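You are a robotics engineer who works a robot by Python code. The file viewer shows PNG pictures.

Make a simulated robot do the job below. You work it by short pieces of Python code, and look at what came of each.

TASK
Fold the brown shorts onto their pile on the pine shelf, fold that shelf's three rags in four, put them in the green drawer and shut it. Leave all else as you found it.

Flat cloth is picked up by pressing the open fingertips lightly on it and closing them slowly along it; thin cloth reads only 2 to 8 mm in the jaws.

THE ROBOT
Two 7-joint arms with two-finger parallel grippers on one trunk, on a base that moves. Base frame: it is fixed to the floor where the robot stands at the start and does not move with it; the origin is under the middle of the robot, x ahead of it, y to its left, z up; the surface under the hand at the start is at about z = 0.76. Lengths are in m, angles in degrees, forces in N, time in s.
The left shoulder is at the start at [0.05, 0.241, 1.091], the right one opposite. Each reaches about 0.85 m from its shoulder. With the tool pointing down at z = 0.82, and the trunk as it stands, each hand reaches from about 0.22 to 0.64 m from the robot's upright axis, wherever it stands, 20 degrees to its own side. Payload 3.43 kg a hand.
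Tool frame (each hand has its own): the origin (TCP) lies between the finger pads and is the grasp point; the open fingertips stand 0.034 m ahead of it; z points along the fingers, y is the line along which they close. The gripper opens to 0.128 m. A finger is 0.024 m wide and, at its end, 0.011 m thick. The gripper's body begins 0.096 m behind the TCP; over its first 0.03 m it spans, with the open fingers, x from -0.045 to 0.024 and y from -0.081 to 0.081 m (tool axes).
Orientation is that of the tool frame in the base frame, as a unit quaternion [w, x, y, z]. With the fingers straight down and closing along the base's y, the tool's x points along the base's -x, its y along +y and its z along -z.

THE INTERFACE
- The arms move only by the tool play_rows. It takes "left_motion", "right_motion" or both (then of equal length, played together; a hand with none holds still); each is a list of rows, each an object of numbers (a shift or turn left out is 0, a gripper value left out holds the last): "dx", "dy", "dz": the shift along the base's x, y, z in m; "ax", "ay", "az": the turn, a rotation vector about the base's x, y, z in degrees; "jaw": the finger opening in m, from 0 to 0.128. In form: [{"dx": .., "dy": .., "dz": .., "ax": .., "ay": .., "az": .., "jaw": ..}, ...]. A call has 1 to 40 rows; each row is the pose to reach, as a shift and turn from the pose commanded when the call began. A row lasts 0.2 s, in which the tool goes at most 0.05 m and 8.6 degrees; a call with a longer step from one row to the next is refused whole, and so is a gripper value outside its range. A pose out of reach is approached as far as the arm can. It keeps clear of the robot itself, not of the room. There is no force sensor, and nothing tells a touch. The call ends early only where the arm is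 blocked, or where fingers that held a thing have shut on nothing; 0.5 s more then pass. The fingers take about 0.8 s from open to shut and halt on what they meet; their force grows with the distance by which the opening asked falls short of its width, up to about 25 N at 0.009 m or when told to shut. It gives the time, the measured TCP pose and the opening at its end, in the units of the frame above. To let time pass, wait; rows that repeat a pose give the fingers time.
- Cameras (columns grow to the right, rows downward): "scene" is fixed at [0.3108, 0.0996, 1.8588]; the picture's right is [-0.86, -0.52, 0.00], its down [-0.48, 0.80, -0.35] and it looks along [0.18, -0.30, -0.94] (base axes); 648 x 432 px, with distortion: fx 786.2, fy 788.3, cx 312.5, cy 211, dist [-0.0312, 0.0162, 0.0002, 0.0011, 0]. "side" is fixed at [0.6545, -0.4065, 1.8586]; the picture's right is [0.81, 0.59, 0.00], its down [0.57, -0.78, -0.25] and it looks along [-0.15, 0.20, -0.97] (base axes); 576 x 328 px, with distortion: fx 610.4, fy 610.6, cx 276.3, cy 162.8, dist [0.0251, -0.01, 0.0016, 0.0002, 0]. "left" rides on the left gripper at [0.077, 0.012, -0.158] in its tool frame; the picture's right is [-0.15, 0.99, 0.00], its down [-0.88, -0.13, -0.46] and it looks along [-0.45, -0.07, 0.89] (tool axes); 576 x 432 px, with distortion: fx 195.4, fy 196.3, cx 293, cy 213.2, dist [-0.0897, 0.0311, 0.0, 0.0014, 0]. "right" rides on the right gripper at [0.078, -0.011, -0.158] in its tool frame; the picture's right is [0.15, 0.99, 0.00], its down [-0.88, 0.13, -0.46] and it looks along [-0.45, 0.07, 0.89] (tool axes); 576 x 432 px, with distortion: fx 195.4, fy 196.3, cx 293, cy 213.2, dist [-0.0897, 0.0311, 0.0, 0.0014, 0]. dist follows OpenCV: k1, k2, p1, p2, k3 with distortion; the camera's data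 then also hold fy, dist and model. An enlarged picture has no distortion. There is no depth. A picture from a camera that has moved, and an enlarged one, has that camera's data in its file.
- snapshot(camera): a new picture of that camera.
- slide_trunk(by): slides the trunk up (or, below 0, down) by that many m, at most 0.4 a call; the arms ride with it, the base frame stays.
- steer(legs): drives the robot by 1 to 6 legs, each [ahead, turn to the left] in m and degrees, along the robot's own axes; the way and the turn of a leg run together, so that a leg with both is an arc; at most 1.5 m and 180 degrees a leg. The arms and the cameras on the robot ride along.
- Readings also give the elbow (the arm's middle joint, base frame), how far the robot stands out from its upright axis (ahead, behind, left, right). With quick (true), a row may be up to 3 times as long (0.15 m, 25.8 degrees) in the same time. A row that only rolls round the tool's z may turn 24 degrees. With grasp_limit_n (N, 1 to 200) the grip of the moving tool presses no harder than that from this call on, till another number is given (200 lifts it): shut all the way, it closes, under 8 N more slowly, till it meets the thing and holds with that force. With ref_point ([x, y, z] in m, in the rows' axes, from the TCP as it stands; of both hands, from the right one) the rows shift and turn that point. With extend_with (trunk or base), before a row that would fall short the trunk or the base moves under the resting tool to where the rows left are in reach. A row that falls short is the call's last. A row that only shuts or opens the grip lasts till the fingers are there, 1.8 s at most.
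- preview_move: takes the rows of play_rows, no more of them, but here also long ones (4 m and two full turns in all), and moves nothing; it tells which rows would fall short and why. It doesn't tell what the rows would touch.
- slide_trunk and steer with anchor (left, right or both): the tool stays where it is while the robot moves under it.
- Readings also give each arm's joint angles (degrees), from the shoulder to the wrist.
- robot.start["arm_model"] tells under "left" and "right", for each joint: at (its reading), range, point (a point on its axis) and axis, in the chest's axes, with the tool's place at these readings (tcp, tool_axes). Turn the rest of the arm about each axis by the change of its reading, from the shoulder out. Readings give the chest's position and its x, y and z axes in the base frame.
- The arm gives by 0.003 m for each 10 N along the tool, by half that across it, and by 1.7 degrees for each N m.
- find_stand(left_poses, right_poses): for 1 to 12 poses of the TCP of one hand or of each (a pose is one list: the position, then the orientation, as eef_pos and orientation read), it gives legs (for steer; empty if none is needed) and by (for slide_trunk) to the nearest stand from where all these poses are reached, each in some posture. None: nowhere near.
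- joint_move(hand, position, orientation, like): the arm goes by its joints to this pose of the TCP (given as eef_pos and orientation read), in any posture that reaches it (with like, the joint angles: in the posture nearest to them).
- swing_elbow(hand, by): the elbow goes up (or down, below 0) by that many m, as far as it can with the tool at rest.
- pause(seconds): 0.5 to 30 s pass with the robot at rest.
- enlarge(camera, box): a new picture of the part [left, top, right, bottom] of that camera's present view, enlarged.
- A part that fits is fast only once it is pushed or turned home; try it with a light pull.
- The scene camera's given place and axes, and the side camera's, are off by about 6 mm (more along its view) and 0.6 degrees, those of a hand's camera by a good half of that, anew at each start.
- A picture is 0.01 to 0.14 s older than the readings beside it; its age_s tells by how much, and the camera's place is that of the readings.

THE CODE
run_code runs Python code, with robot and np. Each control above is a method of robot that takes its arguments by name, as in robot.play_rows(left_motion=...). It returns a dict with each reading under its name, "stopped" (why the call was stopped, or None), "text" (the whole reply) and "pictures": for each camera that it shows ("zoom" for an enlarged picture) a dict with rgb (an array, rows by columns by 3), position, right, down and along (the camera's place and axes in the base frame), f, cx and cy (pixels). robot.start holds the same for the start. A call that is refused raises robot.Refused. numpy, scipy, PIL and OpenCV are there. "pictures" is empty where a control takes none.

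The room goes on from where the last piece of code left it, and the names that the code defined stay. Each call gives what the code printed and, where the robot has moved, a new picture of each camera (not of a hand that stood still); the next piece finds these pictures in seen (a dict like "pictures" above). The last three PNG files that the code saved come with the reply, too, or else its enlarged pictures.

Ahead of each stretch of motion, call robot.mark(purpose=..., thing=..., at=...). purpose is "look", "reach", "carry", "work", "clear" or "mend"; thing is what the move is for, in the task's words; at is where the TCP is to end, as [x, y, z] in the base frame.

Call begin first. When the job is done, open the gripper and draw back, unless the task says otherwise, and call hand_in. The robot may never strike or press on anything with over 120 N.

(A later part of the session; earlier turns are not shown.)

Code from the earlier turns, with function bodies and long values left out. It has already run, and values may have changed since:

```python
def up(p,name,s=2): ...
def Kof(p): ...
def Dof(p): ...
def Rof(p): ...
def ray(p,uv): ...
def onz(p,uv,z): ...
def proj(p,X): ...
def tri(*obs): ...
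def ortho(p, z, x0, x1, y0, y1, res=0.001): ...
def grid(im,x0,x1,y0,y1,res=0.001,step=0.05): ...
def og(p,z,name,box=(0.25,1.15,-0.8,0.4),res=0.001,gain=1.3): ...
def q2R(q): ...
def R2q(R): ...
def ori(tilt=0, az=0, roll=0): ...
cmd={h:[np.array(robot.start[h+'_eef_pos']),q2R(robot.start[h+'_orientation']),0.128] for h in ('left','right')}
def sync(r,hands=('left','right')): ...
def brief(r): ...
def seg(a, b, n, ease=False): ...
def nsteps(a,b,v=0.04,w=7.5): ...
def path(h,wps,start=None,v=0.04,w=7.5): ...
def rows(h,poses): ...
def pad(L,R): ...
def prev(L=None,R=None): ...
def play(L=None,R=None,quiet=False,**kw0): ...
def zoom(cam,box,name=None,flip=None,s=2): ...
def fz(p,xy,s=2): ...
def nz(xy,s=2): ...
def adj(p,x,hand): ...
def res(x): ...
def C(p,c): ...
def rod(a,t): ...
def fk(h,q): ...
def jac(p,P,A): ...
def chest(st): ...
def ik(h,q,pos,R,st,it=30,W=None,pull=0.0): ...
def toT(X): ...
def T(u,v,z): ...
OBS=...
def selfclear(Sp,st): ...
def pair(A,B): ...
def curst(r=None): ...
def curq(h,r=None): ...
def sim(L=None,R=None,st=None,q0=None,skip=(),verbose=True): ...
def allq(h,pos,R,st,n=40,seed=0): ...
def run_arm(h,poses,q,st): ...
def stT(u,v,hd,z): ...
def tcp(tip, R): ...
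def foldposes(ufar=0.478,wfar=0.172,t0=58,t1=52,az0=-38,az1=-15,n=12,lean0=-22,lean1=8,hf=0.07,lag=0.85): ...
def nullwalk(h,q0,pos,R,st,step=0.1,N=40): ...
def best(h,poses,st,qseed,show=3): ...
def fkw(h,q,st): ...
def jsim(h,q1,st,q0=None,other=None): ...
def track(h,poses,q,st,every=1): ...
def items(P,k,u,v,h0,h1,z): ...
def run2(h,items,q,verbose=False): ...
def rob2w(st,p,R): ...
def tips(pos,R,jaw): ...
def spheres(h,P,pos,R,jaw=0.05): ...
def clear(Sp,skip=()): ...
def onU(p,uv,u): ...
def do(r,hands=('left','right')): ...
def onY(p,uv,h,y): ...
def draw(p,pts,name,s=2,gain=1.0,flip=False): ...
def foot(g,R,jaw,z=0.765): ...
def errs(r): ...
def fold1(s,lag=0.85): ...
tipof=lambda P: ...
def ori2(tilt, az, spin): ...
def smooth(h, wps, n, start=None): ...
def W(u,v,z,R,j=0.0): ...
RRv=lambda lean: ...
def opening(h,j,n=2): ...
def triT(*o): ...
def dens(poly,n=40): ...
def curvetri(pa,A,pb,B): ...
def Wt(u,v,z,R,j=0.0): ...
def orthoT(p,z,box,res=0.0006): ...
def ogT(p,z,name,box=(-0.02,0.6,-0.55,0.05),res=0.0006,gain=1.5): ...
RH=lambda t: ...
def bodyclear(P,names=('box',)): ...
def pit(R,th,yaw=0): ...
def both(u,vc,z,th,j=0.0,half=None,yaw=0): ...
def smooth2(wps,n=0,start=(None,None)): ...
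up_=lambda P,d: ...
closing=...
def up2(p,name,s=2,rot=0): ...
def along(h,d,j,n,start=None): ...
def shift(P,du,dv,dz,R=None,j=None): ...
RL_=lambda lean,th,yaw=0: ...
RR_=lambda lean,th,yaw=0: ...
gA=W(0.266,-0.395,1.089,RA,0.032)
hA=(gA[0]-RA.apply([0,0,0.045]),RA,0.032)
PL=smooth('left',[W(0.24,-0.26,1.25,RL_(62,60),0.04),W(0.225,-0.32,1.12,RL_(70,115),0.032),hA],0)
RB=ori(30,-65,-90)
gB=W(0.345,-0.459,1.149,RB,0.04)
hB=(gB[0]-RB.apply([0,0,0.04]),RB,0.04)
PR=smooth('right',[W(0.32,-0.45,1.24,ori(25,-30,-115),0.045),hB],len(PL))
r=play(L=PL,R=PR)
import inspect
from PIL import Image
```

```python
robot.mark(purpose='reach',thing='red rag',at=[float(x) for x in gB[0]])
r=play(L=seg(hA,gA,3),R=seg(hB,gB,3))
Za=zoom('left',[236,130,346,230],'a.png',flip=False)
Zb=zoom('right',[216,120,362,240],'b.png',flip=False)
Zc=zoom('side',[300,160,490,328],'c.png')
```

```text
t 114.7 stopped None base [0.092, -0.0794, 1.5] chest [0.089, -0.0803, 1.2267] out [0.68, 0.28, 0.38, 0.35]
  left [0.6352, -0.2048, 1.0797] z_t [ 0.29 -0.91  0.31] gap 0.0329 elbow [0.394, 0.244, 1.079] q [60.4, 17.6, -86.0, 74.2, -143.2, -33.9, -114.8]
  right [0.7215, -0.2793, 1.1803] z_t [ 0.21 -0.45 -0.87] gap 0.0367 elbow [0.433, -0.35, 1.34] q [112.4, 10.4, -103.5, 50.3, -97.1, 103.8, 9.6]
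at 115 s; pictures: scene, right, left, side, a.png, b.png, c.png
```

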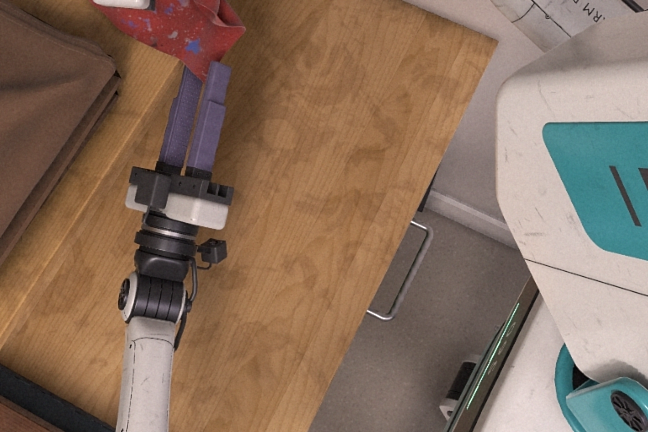

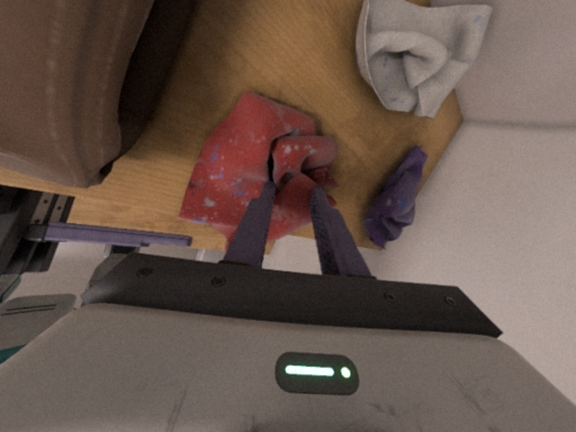

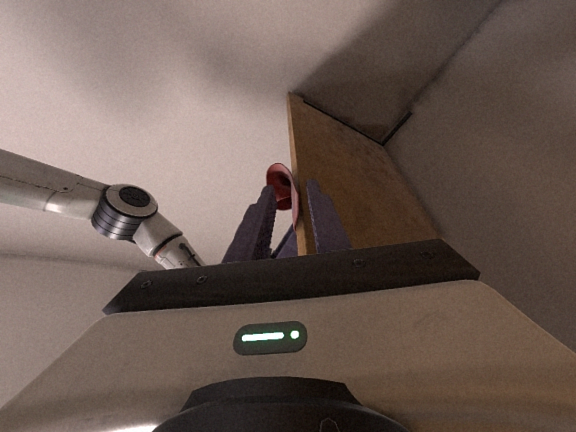

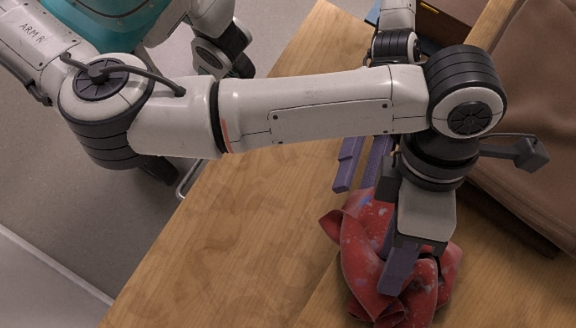

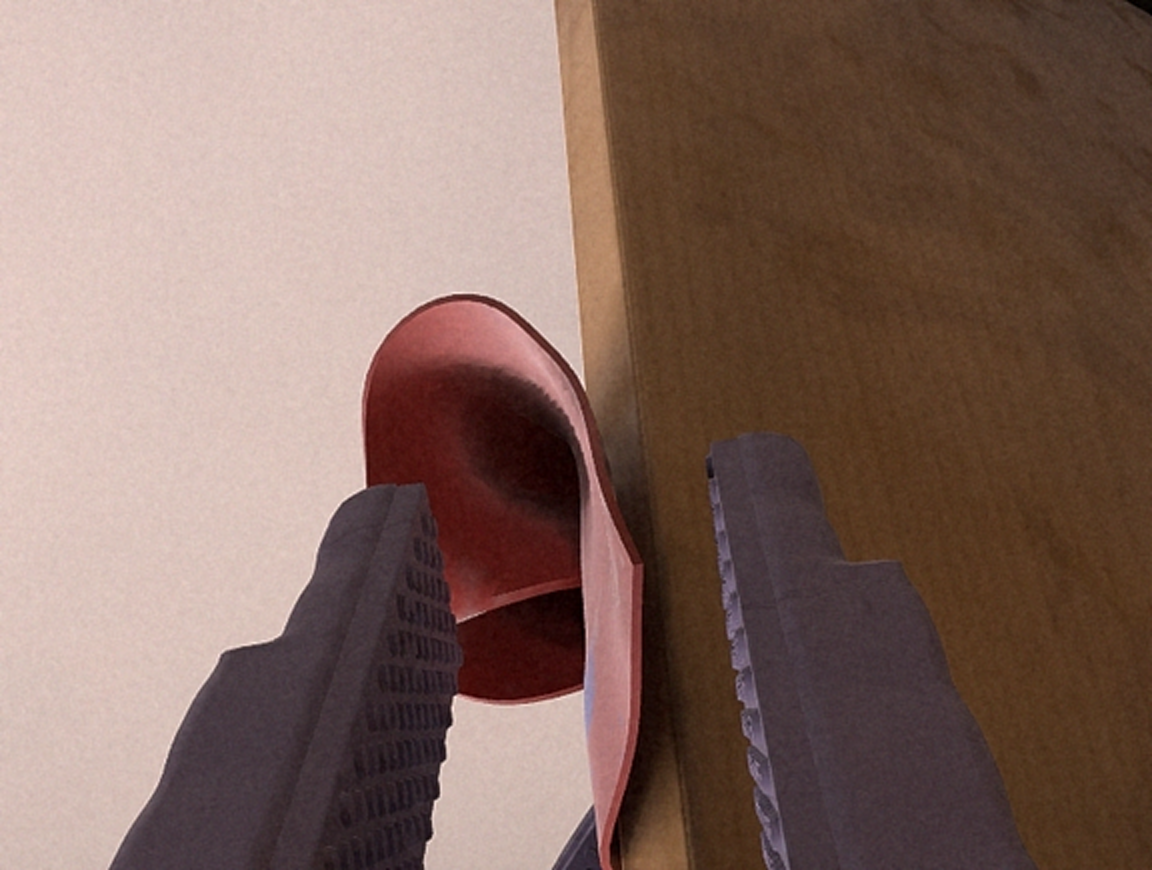

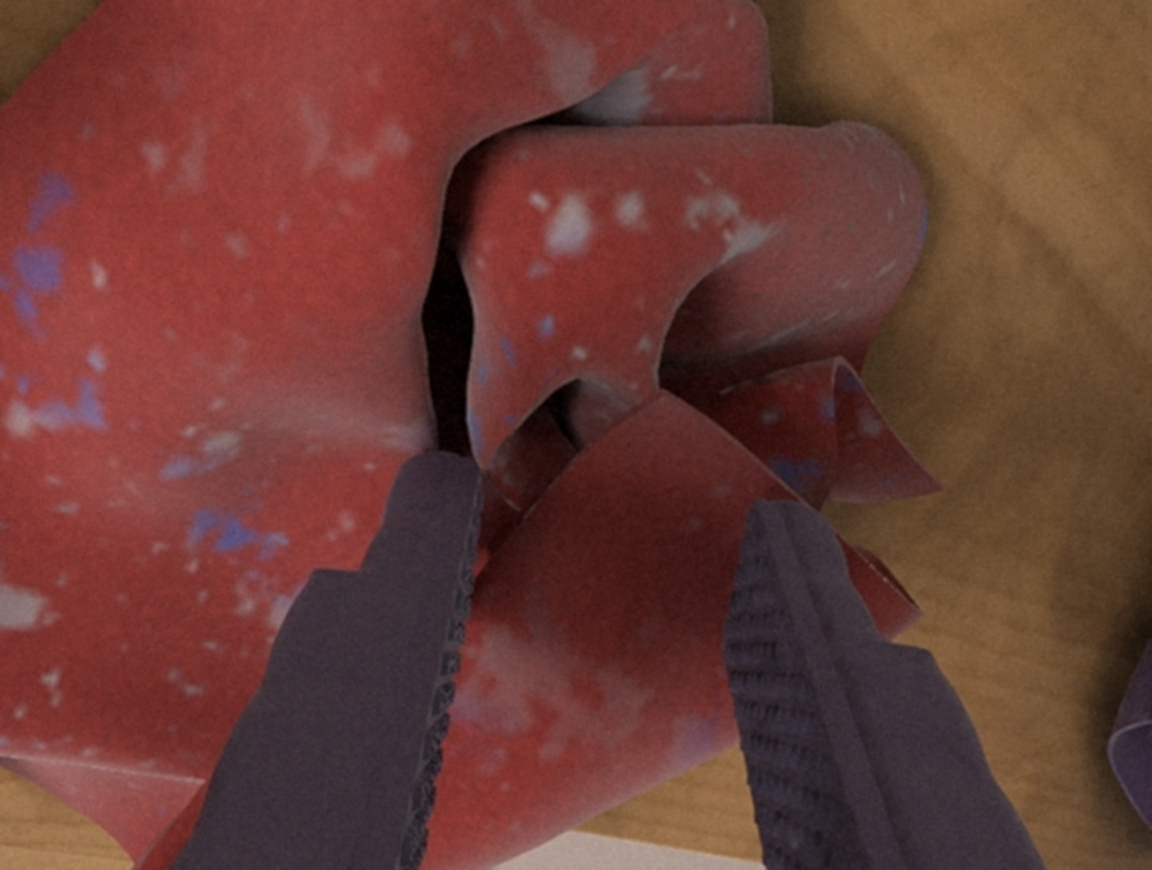

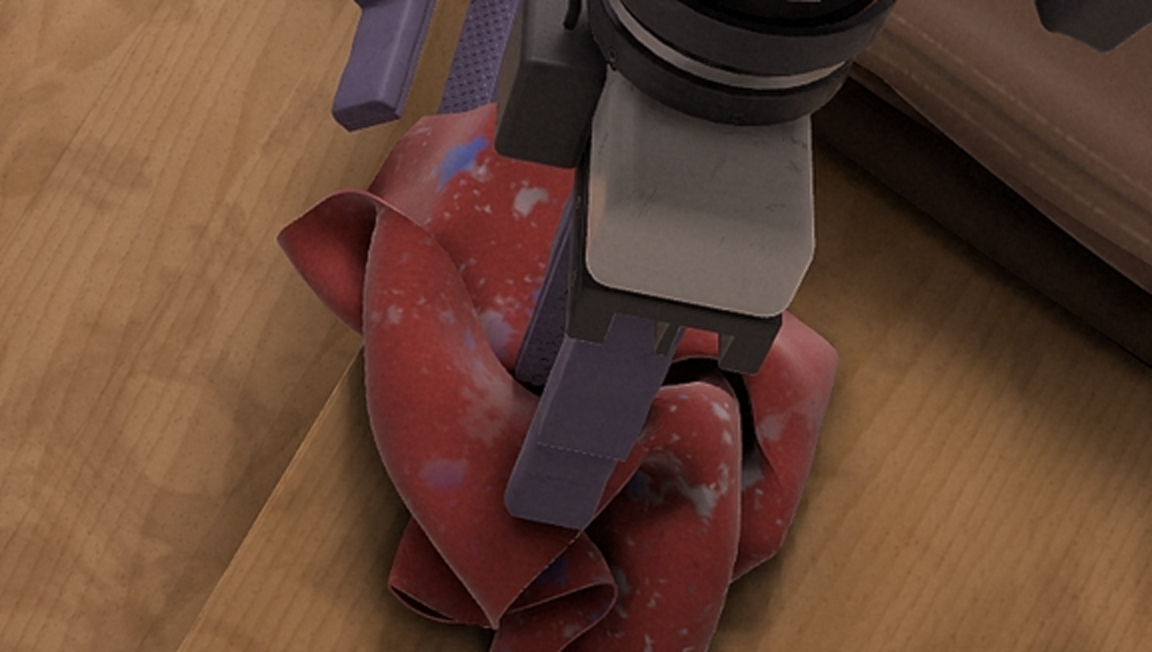

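```python
r=play(L=closing('left',n=5,dz=0),R=closing('right',n=5,dz=0))
Za=zoom('left',[236,130,346,230],'a.png',flip=False)
Zb=zoom('right',[216,120,362,240],'b.png',flip=False)
Zc=zoom('side',[300,160,490,328],'c.png')
```

```text
t 117.5 stopped None base [0.092, -0.0794, 1.5] chest [0.0889, -0.0802, 1.2267] out [0.68, 0.28, 0.38, 0.35]
  left [0.635, -0.2047, 1.0797] z_t [ 0.29 -0.91  0.31] gap 0.0018 elbow [0.394, 0.244, 1.079] q [60.4, 17.6, -85.9, 74.2, -143.2, -33.9, -114.8]
  right [0.7214, -0.2794, 1.1806] z_t [ 0.21 -0.45 -0.87] gap 0.0032 elbow [0.433, -0.35, 1.34] q [112.4, 10.5, -103.5, 50.3, -97.1, 103.8, 9.6]
at 118 s; pictures: scene, right, left, side, a.png, b.png, c.png
```

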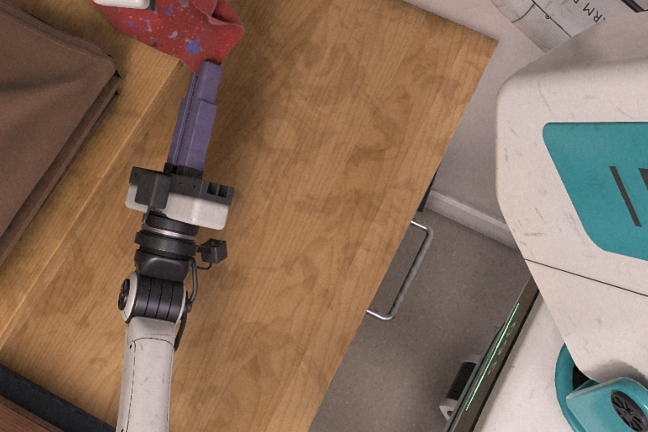

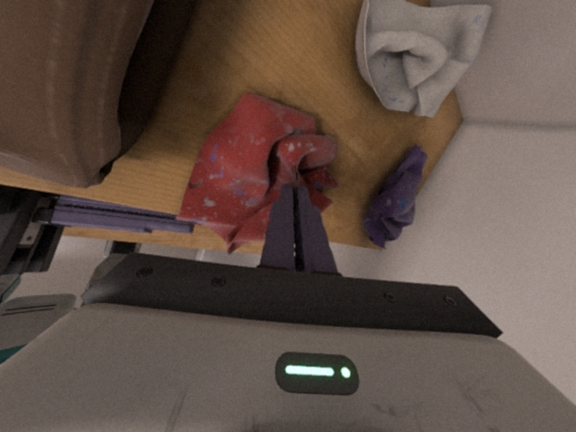

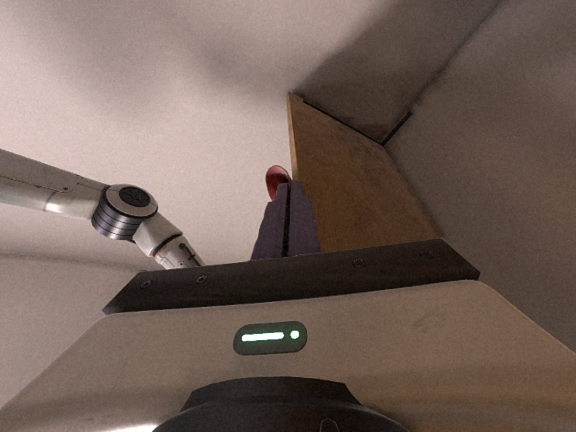

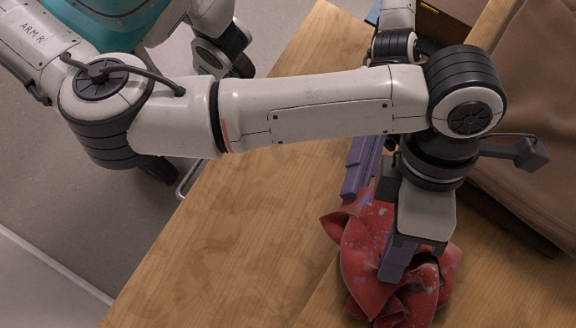

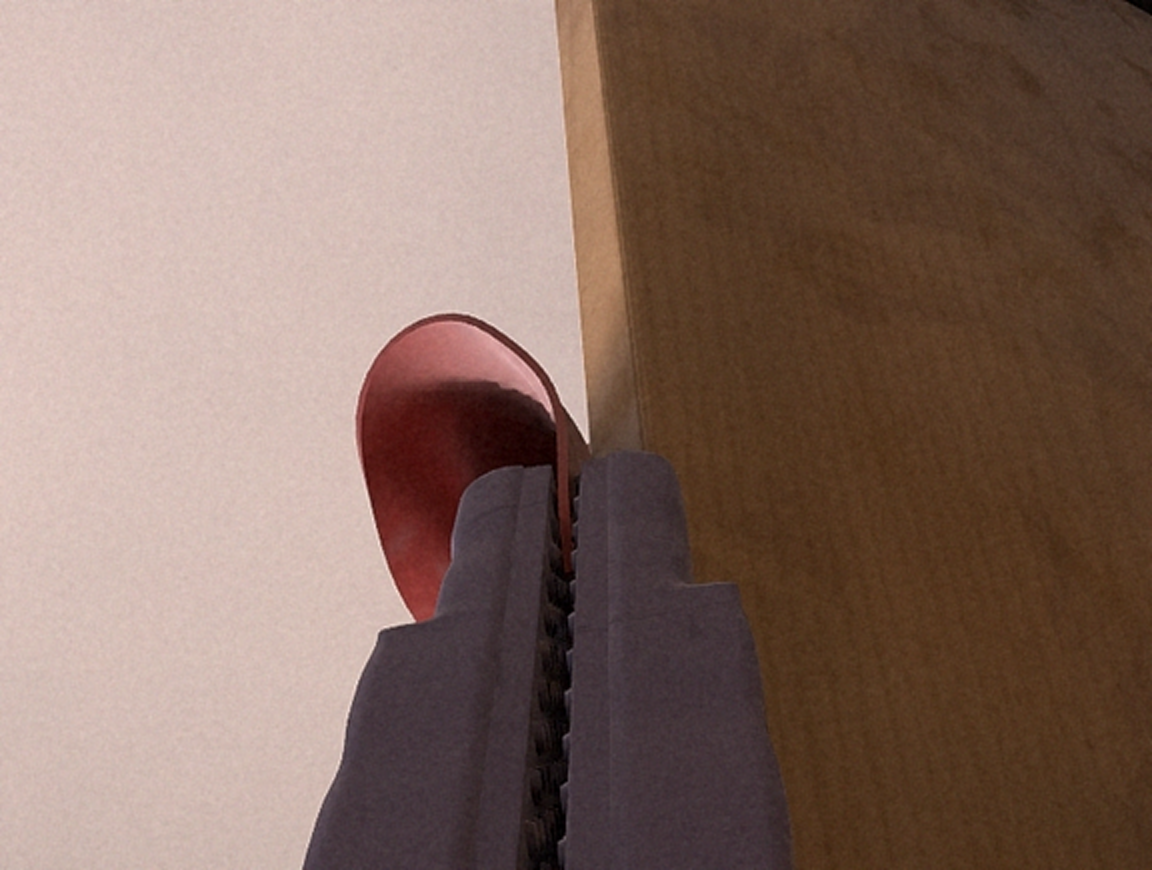

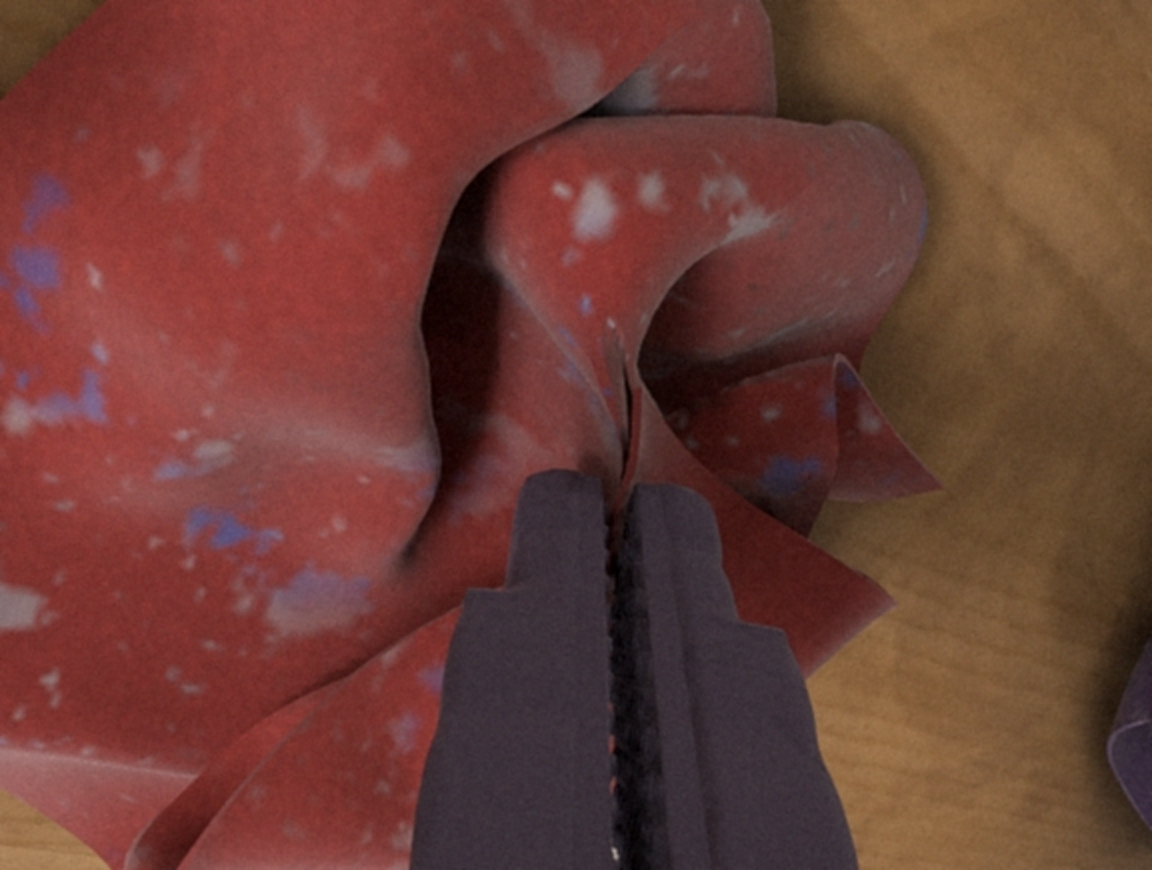

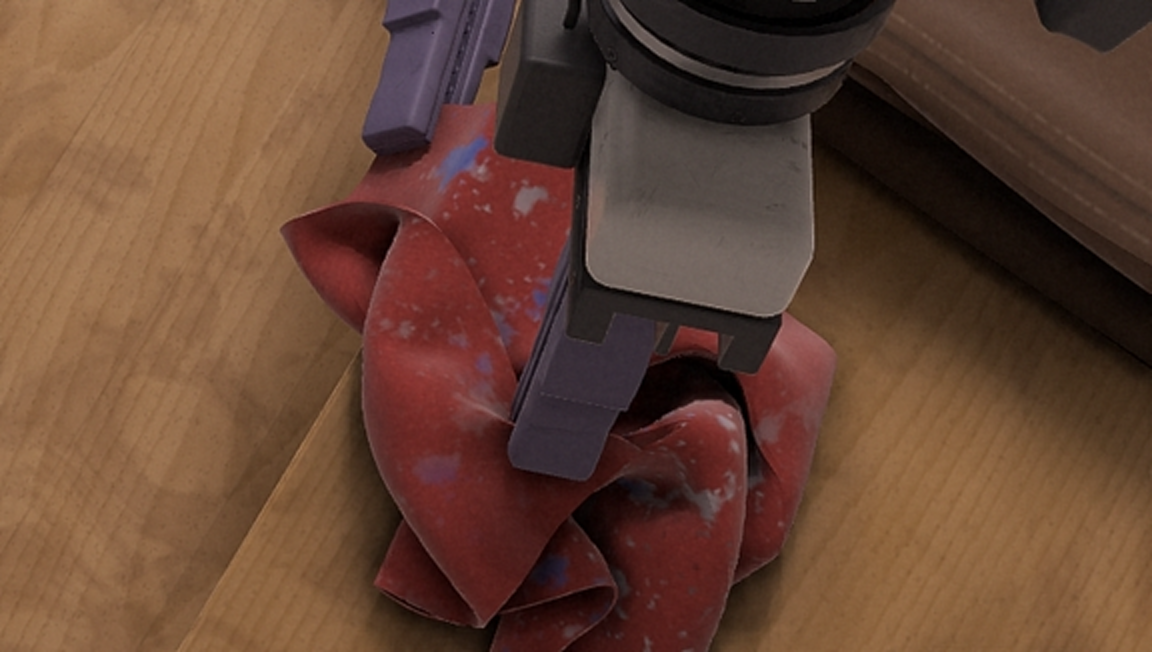

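```python
from scipy.spatial.transform import Rotation as Rot
def axT(R):
    M=R.as_matrix(); c,s=np.cos(np.radians(4.3)),np.sin(np.radians(4.3))
    Q=np.array([[c,s,0],[-s,c,0],[0,0,1]])
    return (Q@M).T.round(2)
print(axT(RL_(45,0)),axT(RR_(45,0)),axT(RB),sep='\n')
# right hand with camera outside: fingers down, x -> -V
def RO_(lean,th,yaw=0):  # right hand, camera on the outer side
    return RR_(lean,th,yaw)*Rot.from_euler('z',180,degrees=True)
def LO_(lean,th,yaw=0):
    return RL_(lean,th,yaw)*Rot.from_euler('z',180,degrees=True)
print(axT(RO_(0,0)),axT(RO_(15,30)))
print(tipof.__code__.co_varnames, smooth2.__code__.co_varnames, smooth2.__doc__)
import dis
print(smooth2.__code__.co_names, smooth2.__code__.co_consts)
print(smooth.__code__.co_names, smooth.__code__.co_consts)
print(OBS)
```

```text
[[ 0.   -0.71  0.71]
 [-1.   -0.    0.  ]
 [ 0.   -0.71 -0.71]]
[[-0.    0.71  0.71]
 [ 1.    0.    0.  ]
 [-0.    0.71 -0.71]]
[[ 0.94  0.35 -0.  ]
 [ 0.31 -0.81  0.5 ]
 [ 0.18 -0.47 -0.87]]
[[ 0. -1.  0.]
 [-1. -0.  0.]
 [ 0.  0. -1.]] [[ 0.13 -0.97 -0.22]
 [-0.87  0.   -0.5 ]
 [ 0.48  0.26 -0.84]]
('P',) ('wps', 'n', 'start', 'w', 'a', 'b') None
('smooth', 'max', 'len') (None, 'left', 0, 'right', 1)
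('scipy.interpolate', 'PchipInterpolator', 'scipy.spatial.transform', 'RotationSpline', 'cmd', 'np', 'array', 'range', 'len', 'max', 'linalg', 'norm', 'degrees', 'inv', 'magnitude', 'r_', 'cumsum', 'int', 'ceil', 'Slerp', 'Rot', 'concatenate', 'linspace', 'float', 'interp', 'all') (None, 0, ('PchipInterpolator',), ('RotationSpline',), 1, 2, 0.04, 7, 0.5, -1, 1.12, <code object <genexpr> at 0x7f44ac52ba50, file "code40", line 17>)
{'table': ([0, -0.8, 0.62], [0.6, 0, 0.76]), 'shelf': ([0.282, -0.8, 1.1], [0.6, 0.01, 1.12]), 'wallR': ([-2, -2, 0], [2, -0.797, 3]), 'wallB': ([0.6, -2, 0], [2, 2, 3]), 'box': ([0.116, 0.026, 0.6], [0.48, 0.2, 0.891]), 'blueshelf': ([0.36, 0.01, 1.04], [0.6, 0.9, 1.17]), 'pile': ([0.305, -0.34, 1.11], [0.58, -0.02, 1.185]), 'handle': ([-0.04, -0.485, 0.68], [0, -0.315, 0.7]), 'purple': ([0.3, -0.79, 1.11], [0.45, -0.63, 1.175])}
at 118 s; pictures: none, as the robot has not moved
```

```python
def yawR(R,a): return Rot.from_euler('z',a,degrees=True)*R
wl=[W(0.250,-0.385,1.087,RL_(68,128)),W(0.205,-0.335,1.10,RL_(62,90)),W(0.155,-0.255,1.10,RL_(55,42)),W(0.12,-0.185,1.07,RL_(48,0))]
from scipy.spatial.transform import Slerp
sl=Slerp([0,1],Rot.concatenate([RB,RO_(10,0)]))
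wr=[W(0.325,-0.459,1.20,sl(0.12)),W(0.25,-0.44,1.205,sl(0.4)),W(0.17,-0.40,1.14,sl(0.72)),W(0.12,-0.375,1.07,sl(1.0))]
L,R=smooth2(list(zip(wl,wr)))
print(len(L))
for a,b in zip(L,R):
    print(toT(tipof(a)).round(3),toT(tipof(b)).round(3),round(np.linalg.norm(tipof(a)-tipof(b)),3))
x=sim(L=L,R=R)
print(prev(L=L,R=R))
```

```text
24
[ 0.261 -0.392  1.088] [ 0.339 -0.46   1.172] 0.133
[ 0.255 -0.388  1.088] [ 0.332 -0.46   1.192] 0.148
[ 0.249 -0.384  1.087] [ 0.324 -0.459  1.2  ] 0.155
[ 0.242 -0.378  1.088] [ 0.315 -0.457  1.202] 0.157
[ 0.235 -0.371  1.09 ] [ 0.304 -0.455  1.203] 0.157
[ 0.227 -0.363  1.093] [ 0.293 -0.452  1.204] 0.157
[ 0.22  -0.354  1.096] [ 0.281 -0.449  1.205] 0.157
[ 0.212 -0.345  1.098] [ 0.268 -0.446  1.205] 0.157
[ 0.206 -0.336  1.1  ] [ 0.257 -0.442  1.205] 0.158
[ 0.199 -0.327  1.101] [ 0.246 -0.438  1.205] 0.16
[ 0.192 -0.317  1.101] [ 0.235 -0.434  1.201] 0.16
[ 0.186 -0.307  1.102] [ 0.224 -0.429  1.194] 0.158
[ 0.179 -0.297  1.102] [ 0.213 -0.423  1.186] 0.155
[ 0.173 -0.286  1.102] [ 0.202 -0.417  1.175] 0.153
[ 0.167 -0.276  1.102] [ 0.192 -0.412  1.164] 0.152
[ 0.161 -0.265  1.101] [ 0.182 -0.406  1.153] 0.151
[ 0.155 -0.255  1.1  ] [ 0.172 -0.401  1.143] 0.153
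[ 0.15  -0.245  1.098] [ 0.164 -0.397  1.133] 0.156
[ 0.144 -0.235  1.095] [ 0.156 -0.393  1.123] 0.161
[ 0.139 -0.225  1.091] [ 0.148 -0.389  1.113] 0.165
[ 0.134 -0.215  1.086] [ 0.14  -0.385  1.103] 0.171
[ 0.129 -0.205  1.081] [ 0.133 -0.381  1.092] 0.177
[ 0.124 -0.195  1.076] [ 0.126 -0.378  1.081] 0.183
[ 0.12  -0.185  1.07 ] [ 0.12  -0.375  1.07 ] 0.19
{'l.lim': (3.811, 23), 'l.shelf': (0.015, 0), 'r.lim': (2.074, 3), 'r.shelf': (0.048, 0)} n 24
  q {'left': array([  37.,   14.,  -11.,  121., -102.,  111.,  -25.]), 'right': array([ 127.,   46., -114.,  112.,  -60.,   76.,  145.])}
every row is in reach
{'stopped': None, 'text': 'every row is in reach', 'every row is in reach': '', 'pictures': {}}
at 118 s; pictures: scene, side
```

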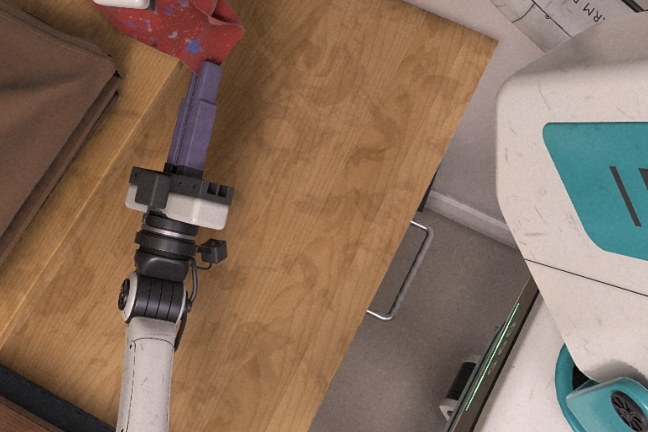

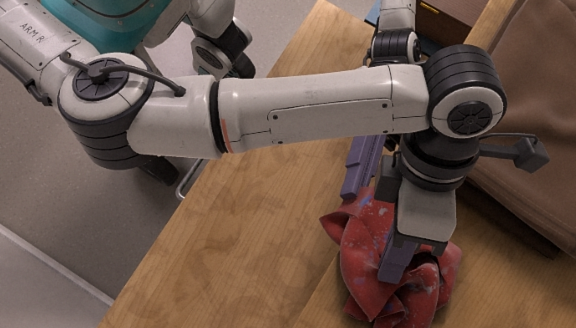

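```python
am=robot.start['arm_model']
for h in ['left','right']:
    print(h,[j['range'] for j in (am[h]['joints'] if 'joints' in am[h] else am[h])] if isinstance(am[h],(dict,list)) else None)
print(curst(), robot.start.get('chest'))
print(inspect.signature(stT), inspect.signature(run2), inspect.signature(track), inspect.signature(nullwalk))
print(type(x), x if not isinstance(x,dict) else x.keys())
```

```text
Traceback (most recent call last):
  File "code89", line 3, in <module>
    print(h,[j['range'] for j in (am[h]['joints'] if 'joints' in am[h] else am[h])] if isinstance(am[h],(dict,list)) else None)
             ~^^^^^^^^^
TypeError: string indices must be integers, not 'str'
at 118 s; pictures: none, as the robot has not moved
```

```python
print(str(am['right'])[:1500])
print(curst(), robot.start.get('chest'))
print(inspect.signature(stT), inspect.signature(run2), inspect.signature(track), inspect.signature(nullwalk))
print(type(x), x if not isinstance(x,dict) else x.keys())
```

```text
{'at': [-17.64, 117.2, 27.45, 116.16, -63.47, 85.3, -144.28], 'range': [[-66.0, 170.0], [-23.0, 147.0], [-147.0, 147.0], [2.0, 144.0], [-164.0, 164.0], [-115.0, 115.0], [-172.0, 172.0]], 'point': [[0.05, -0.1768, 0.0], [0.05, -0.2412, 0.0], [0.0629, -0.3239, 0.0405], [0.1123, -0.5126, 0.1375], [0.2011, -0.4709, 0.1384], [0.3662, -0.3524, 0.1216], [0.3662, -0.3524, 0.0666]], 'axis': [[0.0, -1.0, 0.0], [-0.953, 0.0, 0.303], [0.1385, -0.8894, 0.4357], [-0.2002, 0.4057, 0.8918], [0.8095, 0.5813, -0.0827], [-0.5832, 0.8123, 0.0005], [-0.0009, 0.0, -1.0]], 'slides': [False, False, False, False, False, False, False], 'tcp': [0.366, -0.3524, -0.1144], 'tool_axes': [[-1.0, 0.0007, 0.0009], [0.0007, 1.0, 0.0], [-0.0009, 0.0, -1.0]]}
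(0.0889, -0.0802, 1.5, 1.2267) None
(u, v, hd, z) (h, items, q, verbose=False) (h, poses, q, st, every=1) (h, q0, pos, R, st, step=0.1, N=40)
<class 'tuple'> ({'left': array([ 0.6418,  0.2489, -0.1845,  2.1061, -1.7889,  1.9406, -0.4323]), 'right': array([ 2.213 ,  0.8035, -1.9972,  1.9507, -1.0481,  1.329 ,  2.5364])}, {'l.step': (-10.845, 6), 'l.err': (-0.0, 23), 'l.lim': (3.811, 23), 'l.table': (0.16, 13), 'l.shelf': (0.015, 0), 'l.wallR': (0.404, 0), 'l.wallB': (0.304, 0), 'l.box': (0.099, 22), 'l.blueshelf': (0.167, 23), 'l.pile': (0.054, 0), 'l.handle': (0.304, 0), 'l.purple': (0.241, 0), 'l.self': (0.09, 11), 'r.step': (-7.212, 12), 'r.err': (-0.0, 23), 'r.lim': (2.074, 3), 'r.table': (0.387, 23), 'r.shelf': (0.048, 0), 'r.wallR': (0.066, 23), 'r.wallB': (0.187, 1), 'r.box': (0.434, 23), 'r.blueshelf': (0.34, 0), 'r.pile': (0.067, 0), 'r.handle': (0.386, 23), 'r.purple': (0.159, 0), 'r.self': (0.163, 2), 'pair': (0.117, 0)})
at 118 s; pictures: none, as the robot has not moved
```

```python
def plan_fold(lL,lR,u0=0.05,vc=-0.28,half=0.11,zt=0.99,p0=22):
    P=lambda u,z,th:(W(u,vc+half,z,RL_(lL,th)),W(u,vc-half,z,RO_(lR,th)))
    return P(u0,zt,p0),[P(u0+0.075,zt-0.07,25),P(u0+0.15,zt-0.135,30),P(u0+0.10,zt-0.17,30),P(u0+0.02,0.778,30)]
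for lL,lR,p0 in [(45,10,22),(45,20,22),(45,0,30)]:
  for dzt in [0.10,0.16]:
    s,w=plan_fold(lL,lR,p0=p0)
    hl=shift(s[0],0.06,-0.02,dzt+0.02); hr=shift(s[1],0.06,0.02,dzt+0.02)
    wl=[W(0.250,-0.385,1.087,RL_(68,128)),W(0.205,-0.335,1.10,RL_(62,92)),W(0.155,-0.255,1.12,RL_(55,55)),hl]
    sl=Slerp([0,1],Rot.concatenate([RB,hr[1]]))
    wr=[W(0.325,-0.459,1.20,sl(0.12)),W(0.25,-0.44,1.205,sl(0.4)),W(0.17,-0.40,1.16,sl(0.72)),hr]
    L,R=smooth2(list(zip(wl,wr)))
    print('---',lL,lR,p0,dzt)
    q,_=sim(L=L,R=R)
    st=list(curst()); st[3]-=dzt
    L2,R2=smooth2([s]+w,start=(shift(hl,0,0,-dzt),shift(hr,0,0,-dzt)))
    q2,_=sim(L=L2,R=R2,st=tuple(st),q0=q)
```

```text
--- 45 10 22 0.1
{'l.lim': (2.46, 20), 'l.shelf': (0.015, 0), 'r.lim': (2.655, 6), 'r.wallR': (0.029, 20)} n 21
  q {'left': array([  39.,   13.,  -12.,  136., -113.,  113.,  -28.]), 'right': array([116.,  57., -88., 133., -82.,  82., 163.])}
{'l.err': (-0.065, 1), 'l.lim': (2.141, 3), 'l.box': (0.041, 8), 'r.err': (-0.042, 11), 'r.lim': (1.923, 3), 'r.wallR': (0.007, 1)} n 12
  q {'left': array([ -17.,   24.,  -14.,  136., -134.,   67.,  -71.]), 'right': array([  56.,   64.,  -90.,  139., -151.,   65.,  170.])}
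--- 45 10 22 0.16
{'l.lim': (3.114, 20), 'l.shelf': (0.015, 0), 'r.lim': (2.655, 6), 'r.wallR': (0.038, 20)} n 21
  q {'left': array([  54.,   16.,  -15.,  132., -103.,  112.,  -17.]), 'right': array([122.,  54., -84., 126., -73.,  88., 160.])}
{'l.err': (-0.02, 11), 'l.lim': (2.394, 2), 'l.box': (0.013, 0), 'r.err': (-0.055, 11), 'r.lim': (2.494, 9), 'r.wallR': (0.008, 11)} n 12
  q {'left': array([  -4.,   33.,  -19.,  140., -130.,   68.,  -56.]), 'right': array([  77.,   64.,  -95.,  141., -134.,   68.,  170.])}
--- 45 20 22 0.1
{'l.lim': (2.46, 20), 'l.shelf': (0.015, 0), 'r.lim': (1.971, 5), 'r.wallR': (0.004, 20)} n 21
  q {'left': array([  39.,   13.,  -12.,  136., -113.,  113.,  -28.]), 'right': array([112.,  66., -87., 133., -78.,  73., 153.])}
{'l.err': (-0.065, 1), 'l.lim': (2.141, 3), 'l.box': (0.041, 8), 'r.err': (-0.019, 1), 'r.lim': (2.47, 0), 'r.wallR': (-0.015, 1)} n 12
  q {'left': array([ -17.,   24.,  -14.,  136., -134.,   67.,  -71.]), 'right': array([  79.,   75., -115.,  140., -149.,   43.,  169.])}
--- 45 20 22 0.16
{'l.lim': (3.114, 20), 'l.shelf': (0.015, 0), 'r.lim': (1.971, 5), 'r.wallR': (0.012, 20)} n 21
  q {'left': array([  54.,   16.,  -15.,  132., -103.,  112.,  -17.]), 'right': array([119.,  63., -83., 126., -70.,  80., 152.])}
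{'l.err': (-0.02, 11), 'l.lim': (2.394, 2), 'l.box': (0.013, 0), 'r.err': (-0.052, 11), 'r.lim': (4.648, 2), 'r.wallR': (-0.012, 10)} n 12
  q {'left': array([  -4.,   33.,  -19.,  140., -130.,   68.,  -56.]), 'right': array([ 107.,   73., -131.,  139., -129.,   41.,  162.])}
--- 45 0 30 0.1
{'l.lim': (2.228, 17), 'l.shelf': (0.016, 0), 'r.err': (-0.041, 18), 'r.lim': (5.201, 18), 'r.wallR': (0.04, 18)} n 19
  q {'left': array([  36.,   14.,  -13.,  142., -118.,  109.,  -33.]), 'right': array([ 132.,   54., -104.,  135.,  -86.,   81.,  167.])}
{'l.err': (-0.064, 1), 'l.lim': (2.278, 3), 'l.box': (0.041, 8), 'r.step': (-57.243, 3), 'r.err': (-0.087, 1), 'r.lim': (3.21, 10), 'r.wallR': (0.039, 0)} n 12
  q {'left': array([ -15.,   29.,  -17.,  136., -133.,   63.,  -67.]), 'right': array([  44.,   50.,  -77.,  138., -156.,   90.,  169.])}
--- 45 0 30 0.16
{'l.lim': (3.421, 16), 'l.shelf': (0.016, 0), 'r.err': (-0.04, 18), 'r.lim': (5.436, 4), 'r.wallR': (0.045, 18)} n 19
  q {'left': array([  52.,   19.,  -16.,  138., -107.,  108.,  -21.]), 'right': array([124.,  52., -86., 128., -83.,  93., 163.])}
{'l.err': (-0.064, 1), 'l.lim': (4.174, 10), 'l.box': (0.013, 0), 'l.self': (0.042, 1), 'r.err': (-0.065, 1), 'r.lim': (2.182, 4), 'r.wallR': (0.017, 1)} n 12
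  q {'left': array([   8.,   51.,  -35.,  140., -131.,   53.,  -42.]), 'right': array([  55.,   48.,  -72.,  141., -141.,   97.,  169.])}
at 118 s; pictures: none, as the robot has not moved
```

```python
def plan_fold(lL,lR,u0=0.14,vc=-0.28,half=0.11,zt=0.99,p0=15,yR=0,pe=28):
    P=lambda u,z,th:(W(u,vc+half,z,RL_(lL,th)),W(u,vc-half,z,RO_(lR,th,yR)))
    return P(u0,zt,p0),[P(u0+0.075,zt-0.07,20),P(u0+0.15,zt-0.135,25),P(u0+0.10,zt-0.17,pe),P(u0+0.02,0.778,pe)]
for lL,lR,p0,yR in [(45,10,15,0),(45,5,15,15),(45,0,20,15)]:
  for dzt in [0.0,0.12,0.18]:
    s,w=plan_fold(lL,lR,p0=p0,yR=yR,vc=-0.29)
    hl=shift(s[0],0.01,-0.02,max(dzt+0.02,0.08)); hr=shift(s[1],0.01,0.02,max(dzt+0.02,0.08))
    wl=[W(0.250,-0.385,1.087,RL_(68,128)),W(0.21,-0.335,1.10,RL_(62,92)),W(0.175,-0.265,1.12,RL_(55,55)),hl]
    sl=Slerp([0,1],Rot.concatenate([RB,hr[1]]))
    wr=[W(0.325,-0.459,1.20,sl(0.12)),W(0.25,-0.44,1.205,sl(0.4)),W(0.19,-0.41,1.18,sl(0.72)),hr]
    L,R=smooth2(list(zip(wl,wr)))
    print('---',lL,lR,p0,yR,dzt)
    q,_=sim(L=L,R=R)
    st=list(curst()); st[3]-=dzt
    L2,R2=smooth2([s]+w,start=(shift(hl,0,0,-dzt),shift(hr,0,0,-dzt)))
    q2,_=sim(L=L2,R=R2,st=tuple(st),q0=q)
```

```text
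--- 45 10 15 0 0.0
{'l.lim': (7.839, 21), 'l.shelf': (0.015, 0), 'r.lim': (1.868, 6), 'r.wallR': (0.039, 21)} n 22
  q {'left': array([  37.,   13.,  -15.,  124., -115.,  107.,  -34.]), 'right': array([113.,  54., -97., 121., -81.,  78., 154.])}
{'l.shelf': (0.043, 7), 'l.box': (0.019, 12), 'r.lim': (4.41, 10), 'r.shelf': (0.023, 6), 'r.wallR': (0.022, 2)} n 13
  q {'left': array([  -3.,   17.,  -17.,  106., -128.,   60.,  -86.]), 'right': array([  58.,   56.,  -98.,  118., -150.,   52.,  167.])}
--- 45 10 15 0 0.12
{'l.lim': (5.276, 20), 'l.shelf': (0.015, 0), 'r.lim': (1.868, 6), 'r.wallR': (0.046, 21)} n 22
  q {'left': array([  49.,   14.,  -16.,  122., -108.,  110.,  -25.]), 'right': array([119.,  52., -93., 116., -73.,  84., 151.])}
{'l.lim': (6.201, 0), 'l.shelf': (0.042, 5), 'l.box': (0.018, 6), 'r.lim': (3.095, 10), 'r.shelf': (0.023, 4), 'r.wallR': (0.018, 10)} n 11
  q {'left': array([   5.,   23.,  -18.,  122., -128.,   73.,  -66.]), 'right': array([  91.,   60., -112.,  131., -131.,   56.,  169.])}
--- 45 10 15 0 0.18
{'l.lim': (5.813, 19), 'l.shelf': (0.015, 0), 'r.lim': (1.868, 6)} n 22
  q {'left': array([  62.,   17.,  -19.,  117., -100.,  109.,  -19.]), 'right': array([125.,  49., -90., 109., -67.,  91., 149.])}
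{'l.lim': (6.611, 0), 'l.shelf': (0.042, 5), 'l.box': (-0.001, 6), 'r.lim': (7.497, 10), 'r.shelf': (0.023, 4), 'r.wallR': (0.013, 10)} n 11
  q {'left': array([  14.,   28.,  -20.,  128., -124.,   77.,  -55.]), 'right': array([ 100.,   62., -108.,  134., -118.,   61.,  165.])}
--- 45 5 15 15 0.0
{'l.lim': (7.839, 21), 'l.shelf': (0.015, 0), 'r.lim': (1.858, 5), 'r.wallR': (0.045, 21)} n 22
  q {'left': array([  37.,   13.,  -15.,  124., -115.,  107.,  -34.]), 'right': array([112.,  52., -95., 119., -80.,  81., 139.])}
{'l.shelf': (0.043, 7), 'l.box': (0.019, 12), 'r.shelf': (0.02, 6), 'r.wallR': (0.026, 2)} n 13
  q {'left': array([  -3.,   17.,  -17.,  106., -128.,   60.,  -86.]), 'right': array([  71.,   55., -112.,  117., -146.,   45.,  158.])}
--- 45 5 15 15 0.12
{'l.lim': (5.276, 20), 'l.shelf': (0.015, 0), 'r.lim': (1.858, 5)} n 22
  q {'left': array([  49.,   14.,  -16.,  122., -108.,  110.,  -25.]), 'right': array([118.,  50., -91., 114., -73.,  87., 137.])}
{'l.lim': (6.201, 0), 'l.shelf': (0.042, 5), 'l.box': (0.018, 6), 'r.shelf': (0.019, 4), 'r.wallR': (0.014, 10)} n 11
  q {'left': array([   5.,   23.,  -18.,  122., -128.,   73.,  -66.]), 'right': array([  89.,   62., -109.,  129., -126.,   55.,  150.])}
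--- 45 5 15 15 0.18
{'l.lim': (5.813, 19), 'l.shelf': (0.015, 0), 'r.lim': (1.858, 5)} n 22
  q {'left': array([  62.,   17.,  -19.,  117., -100.,  109.,  -19.]), 'right': array([123.,  47., -88., 107., -67.,  93., 135.])}
{'l.lim': (6.611, 0), 'l.shelf': (0.042, 5), 'l.box': (-0.001, 6), 'r.shelf': (0.019, 4), 'r.wallR': (0.01, 10)} n 11
  q {'left': array([  14.,   28.,  -20.,  128., -124.,   77.,  -55.]), 'right': array([  97.,   63., -105.,  132., -114.,   61.,  146.])}
--- 45 0 20 15 0.0
{'l.shelf': (0.016, 0), 'r.lim': (2.964, 6), 'r.wallR': (0.046, 20)} n 21
  q {'left': array([  35.,   14.,  -15.,  128., -118.,  105.,  -37.]), 'right': array([111.,  51., -93., 125., -89.,  82., 147.])}
{'l.shelf': (0.043, 7), 'l.box': (0.019, 12), 'r.lim': (8.687, 12), 'r.shelf': (0.022, 6), 'r.wallR': (0.029, 1)} n 13
  q {'left': array([  -3.,   17.,  -17.,  106., -128.,   60.,  -86.]), 'right': array([  71.,   52., -112.,  118., -150.,   53.,  163.])}
--- 45 0 20 15 0.12
{'l.lim': (3.014, 20), 'l.shelf': (0.016, 0), 'r.lim': (2.964, 6)} n 21
  q {'left': array([  46.,   11.,  -14.,  126., -113.,  112.,  -30.]), 'right': array([117.,  50., -89., 120., -80.,  88., 144.])}
{'l.lim': (3.71, 0), 'l.shelf': (0.042, 5), 'l.box': (0.016, 6), 'r.shelf': (0.021, 4), 'r.wallR': (0.025, 10)} n 11
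  q {'left': array([   4.,   19.,  -15.,  122., -129.,   76.,  -69.]), 'right': array([  88.,   58., -108.,  131., -130.,   63.,  156.])}
--- 45 0 20 15 0.18
{'l.lim': (2.778, 19), 'l.shelf': (0.016, 0), 'r.lim': (2.964, 6)} n 21
  q {'left': array([  59.,   14.,  -16.,  121., -105.,  112.,  -22.]), 'right': array([122.,  47., -85., 113., -74.,  94., 141.])}
{'l.lim': (3.217, 0), 'l.shelf': (0.042, 5), 'l.box': (-0.004, 6), 'r.shelf': (0.021, 4), 'r.wallR': (0.02, 10)} n 11
  q {'left': array([  13.,   24.,  -17.,  128., -125.,   81.,  -57.]), 'right': array([  96.,   60., -103.,  133., -119.,   67.,  153.])}
at 118 s; pictures: none, as the robot has not moved
```

```python
hl=W(0.145,-0.215,1.07,RL_(45,18)); hr=W(0.145,-0.38,1.07,RO_(0,18,12))
wl=[W(0.250,-0.385,1.087,RL_(68,128)),W(0.21,-0.34,1.10,RL_(62,92)),W(0.172,-0.275,1.11,RL_(55,55)),hl]
sl=Slerp([0,1],Rot.concatenate([RB,hr[1]]))
wr=[W(0.325,-0.459,1.20,sl(0.12)),W(0.25,-0.44,1.205,sl(0.4)),W(0.185,-0.41,1.155,sl(0.72)),hr]
L,R=smooth2(list(zip(wl,wr)))
q,_=sim(L=L,R=R)
print([round(np.linalg.norm(tipof(a)-tipof(b)),3) for a,b in zip(L,R)])
robot.mark(purpose='carry',thing='red rag',at=[float(x) for x in hr[0]])
r=play(L=L,R=R)
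Image.fromarray(robot.snapshot(camera='left')['pictures']['left']['rgb']).resize((1152,864),Image.LANCZOS).save('a.png')
Zc=zoom('scene',[120,0,420,200],'b.png')
Zd=zoom('side',[170,80,470,300],'c.png')
```

```text
{'l.lim': (6.917, 20), 'l.shelf': (0.016, 0), 'r.lim': (2.35, 7)} n 21
  q {'left': array([  36.,    9.,  -16.,  127., -120.,  108.,  -35.]), 'right': array([111.,  50., -93., 124., -87.,  84., 150.])}
[np.float64(0.135), np.float64(0.15), np.float64(0.154), np.float64(0.154), np.float64(0.153), np.float64(0.151), np.float64(0.149), np.float64(0.149), np.float64(0.149), np.float64(0.148), np.float64(0.146), np.float64(0.145), np.float64(0.144), np.float64(0.145), np.float64(0.146), np.float64(0.149), np.float64(0.152), np.float64(0.155), np.float64(0.158), np.float64(0.161), np.float64(0.165)]
t 122.2 stopped None base [0.092, -0.0794, 1.5] chest [0.0888, -0.0803, 1.2255] out [0.46, 0.28, 0.4, 0.52]
  left [0.5002, -0.0428, 1.0942] z_t [ 0.27 -0.69 -0.67] gap 0.0018 elbow [0.332, 0.26, 1.009] q [39.4, 18.8, -22.2, 127.0, -114.2, 99.2, -30.0]
  right [0.5127, -0.2325, 1.1045] z_t [ 0.3   0.09 -0.95] gap 0.0032 elbow [0.325, -0.528, 1.369] q [131.5, 46.7, -115.6, 124.1, -78.9, 70.1, 148.1]
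at 124 s; pictures: scene, right, left, side, a.png, b.png, c.png
```

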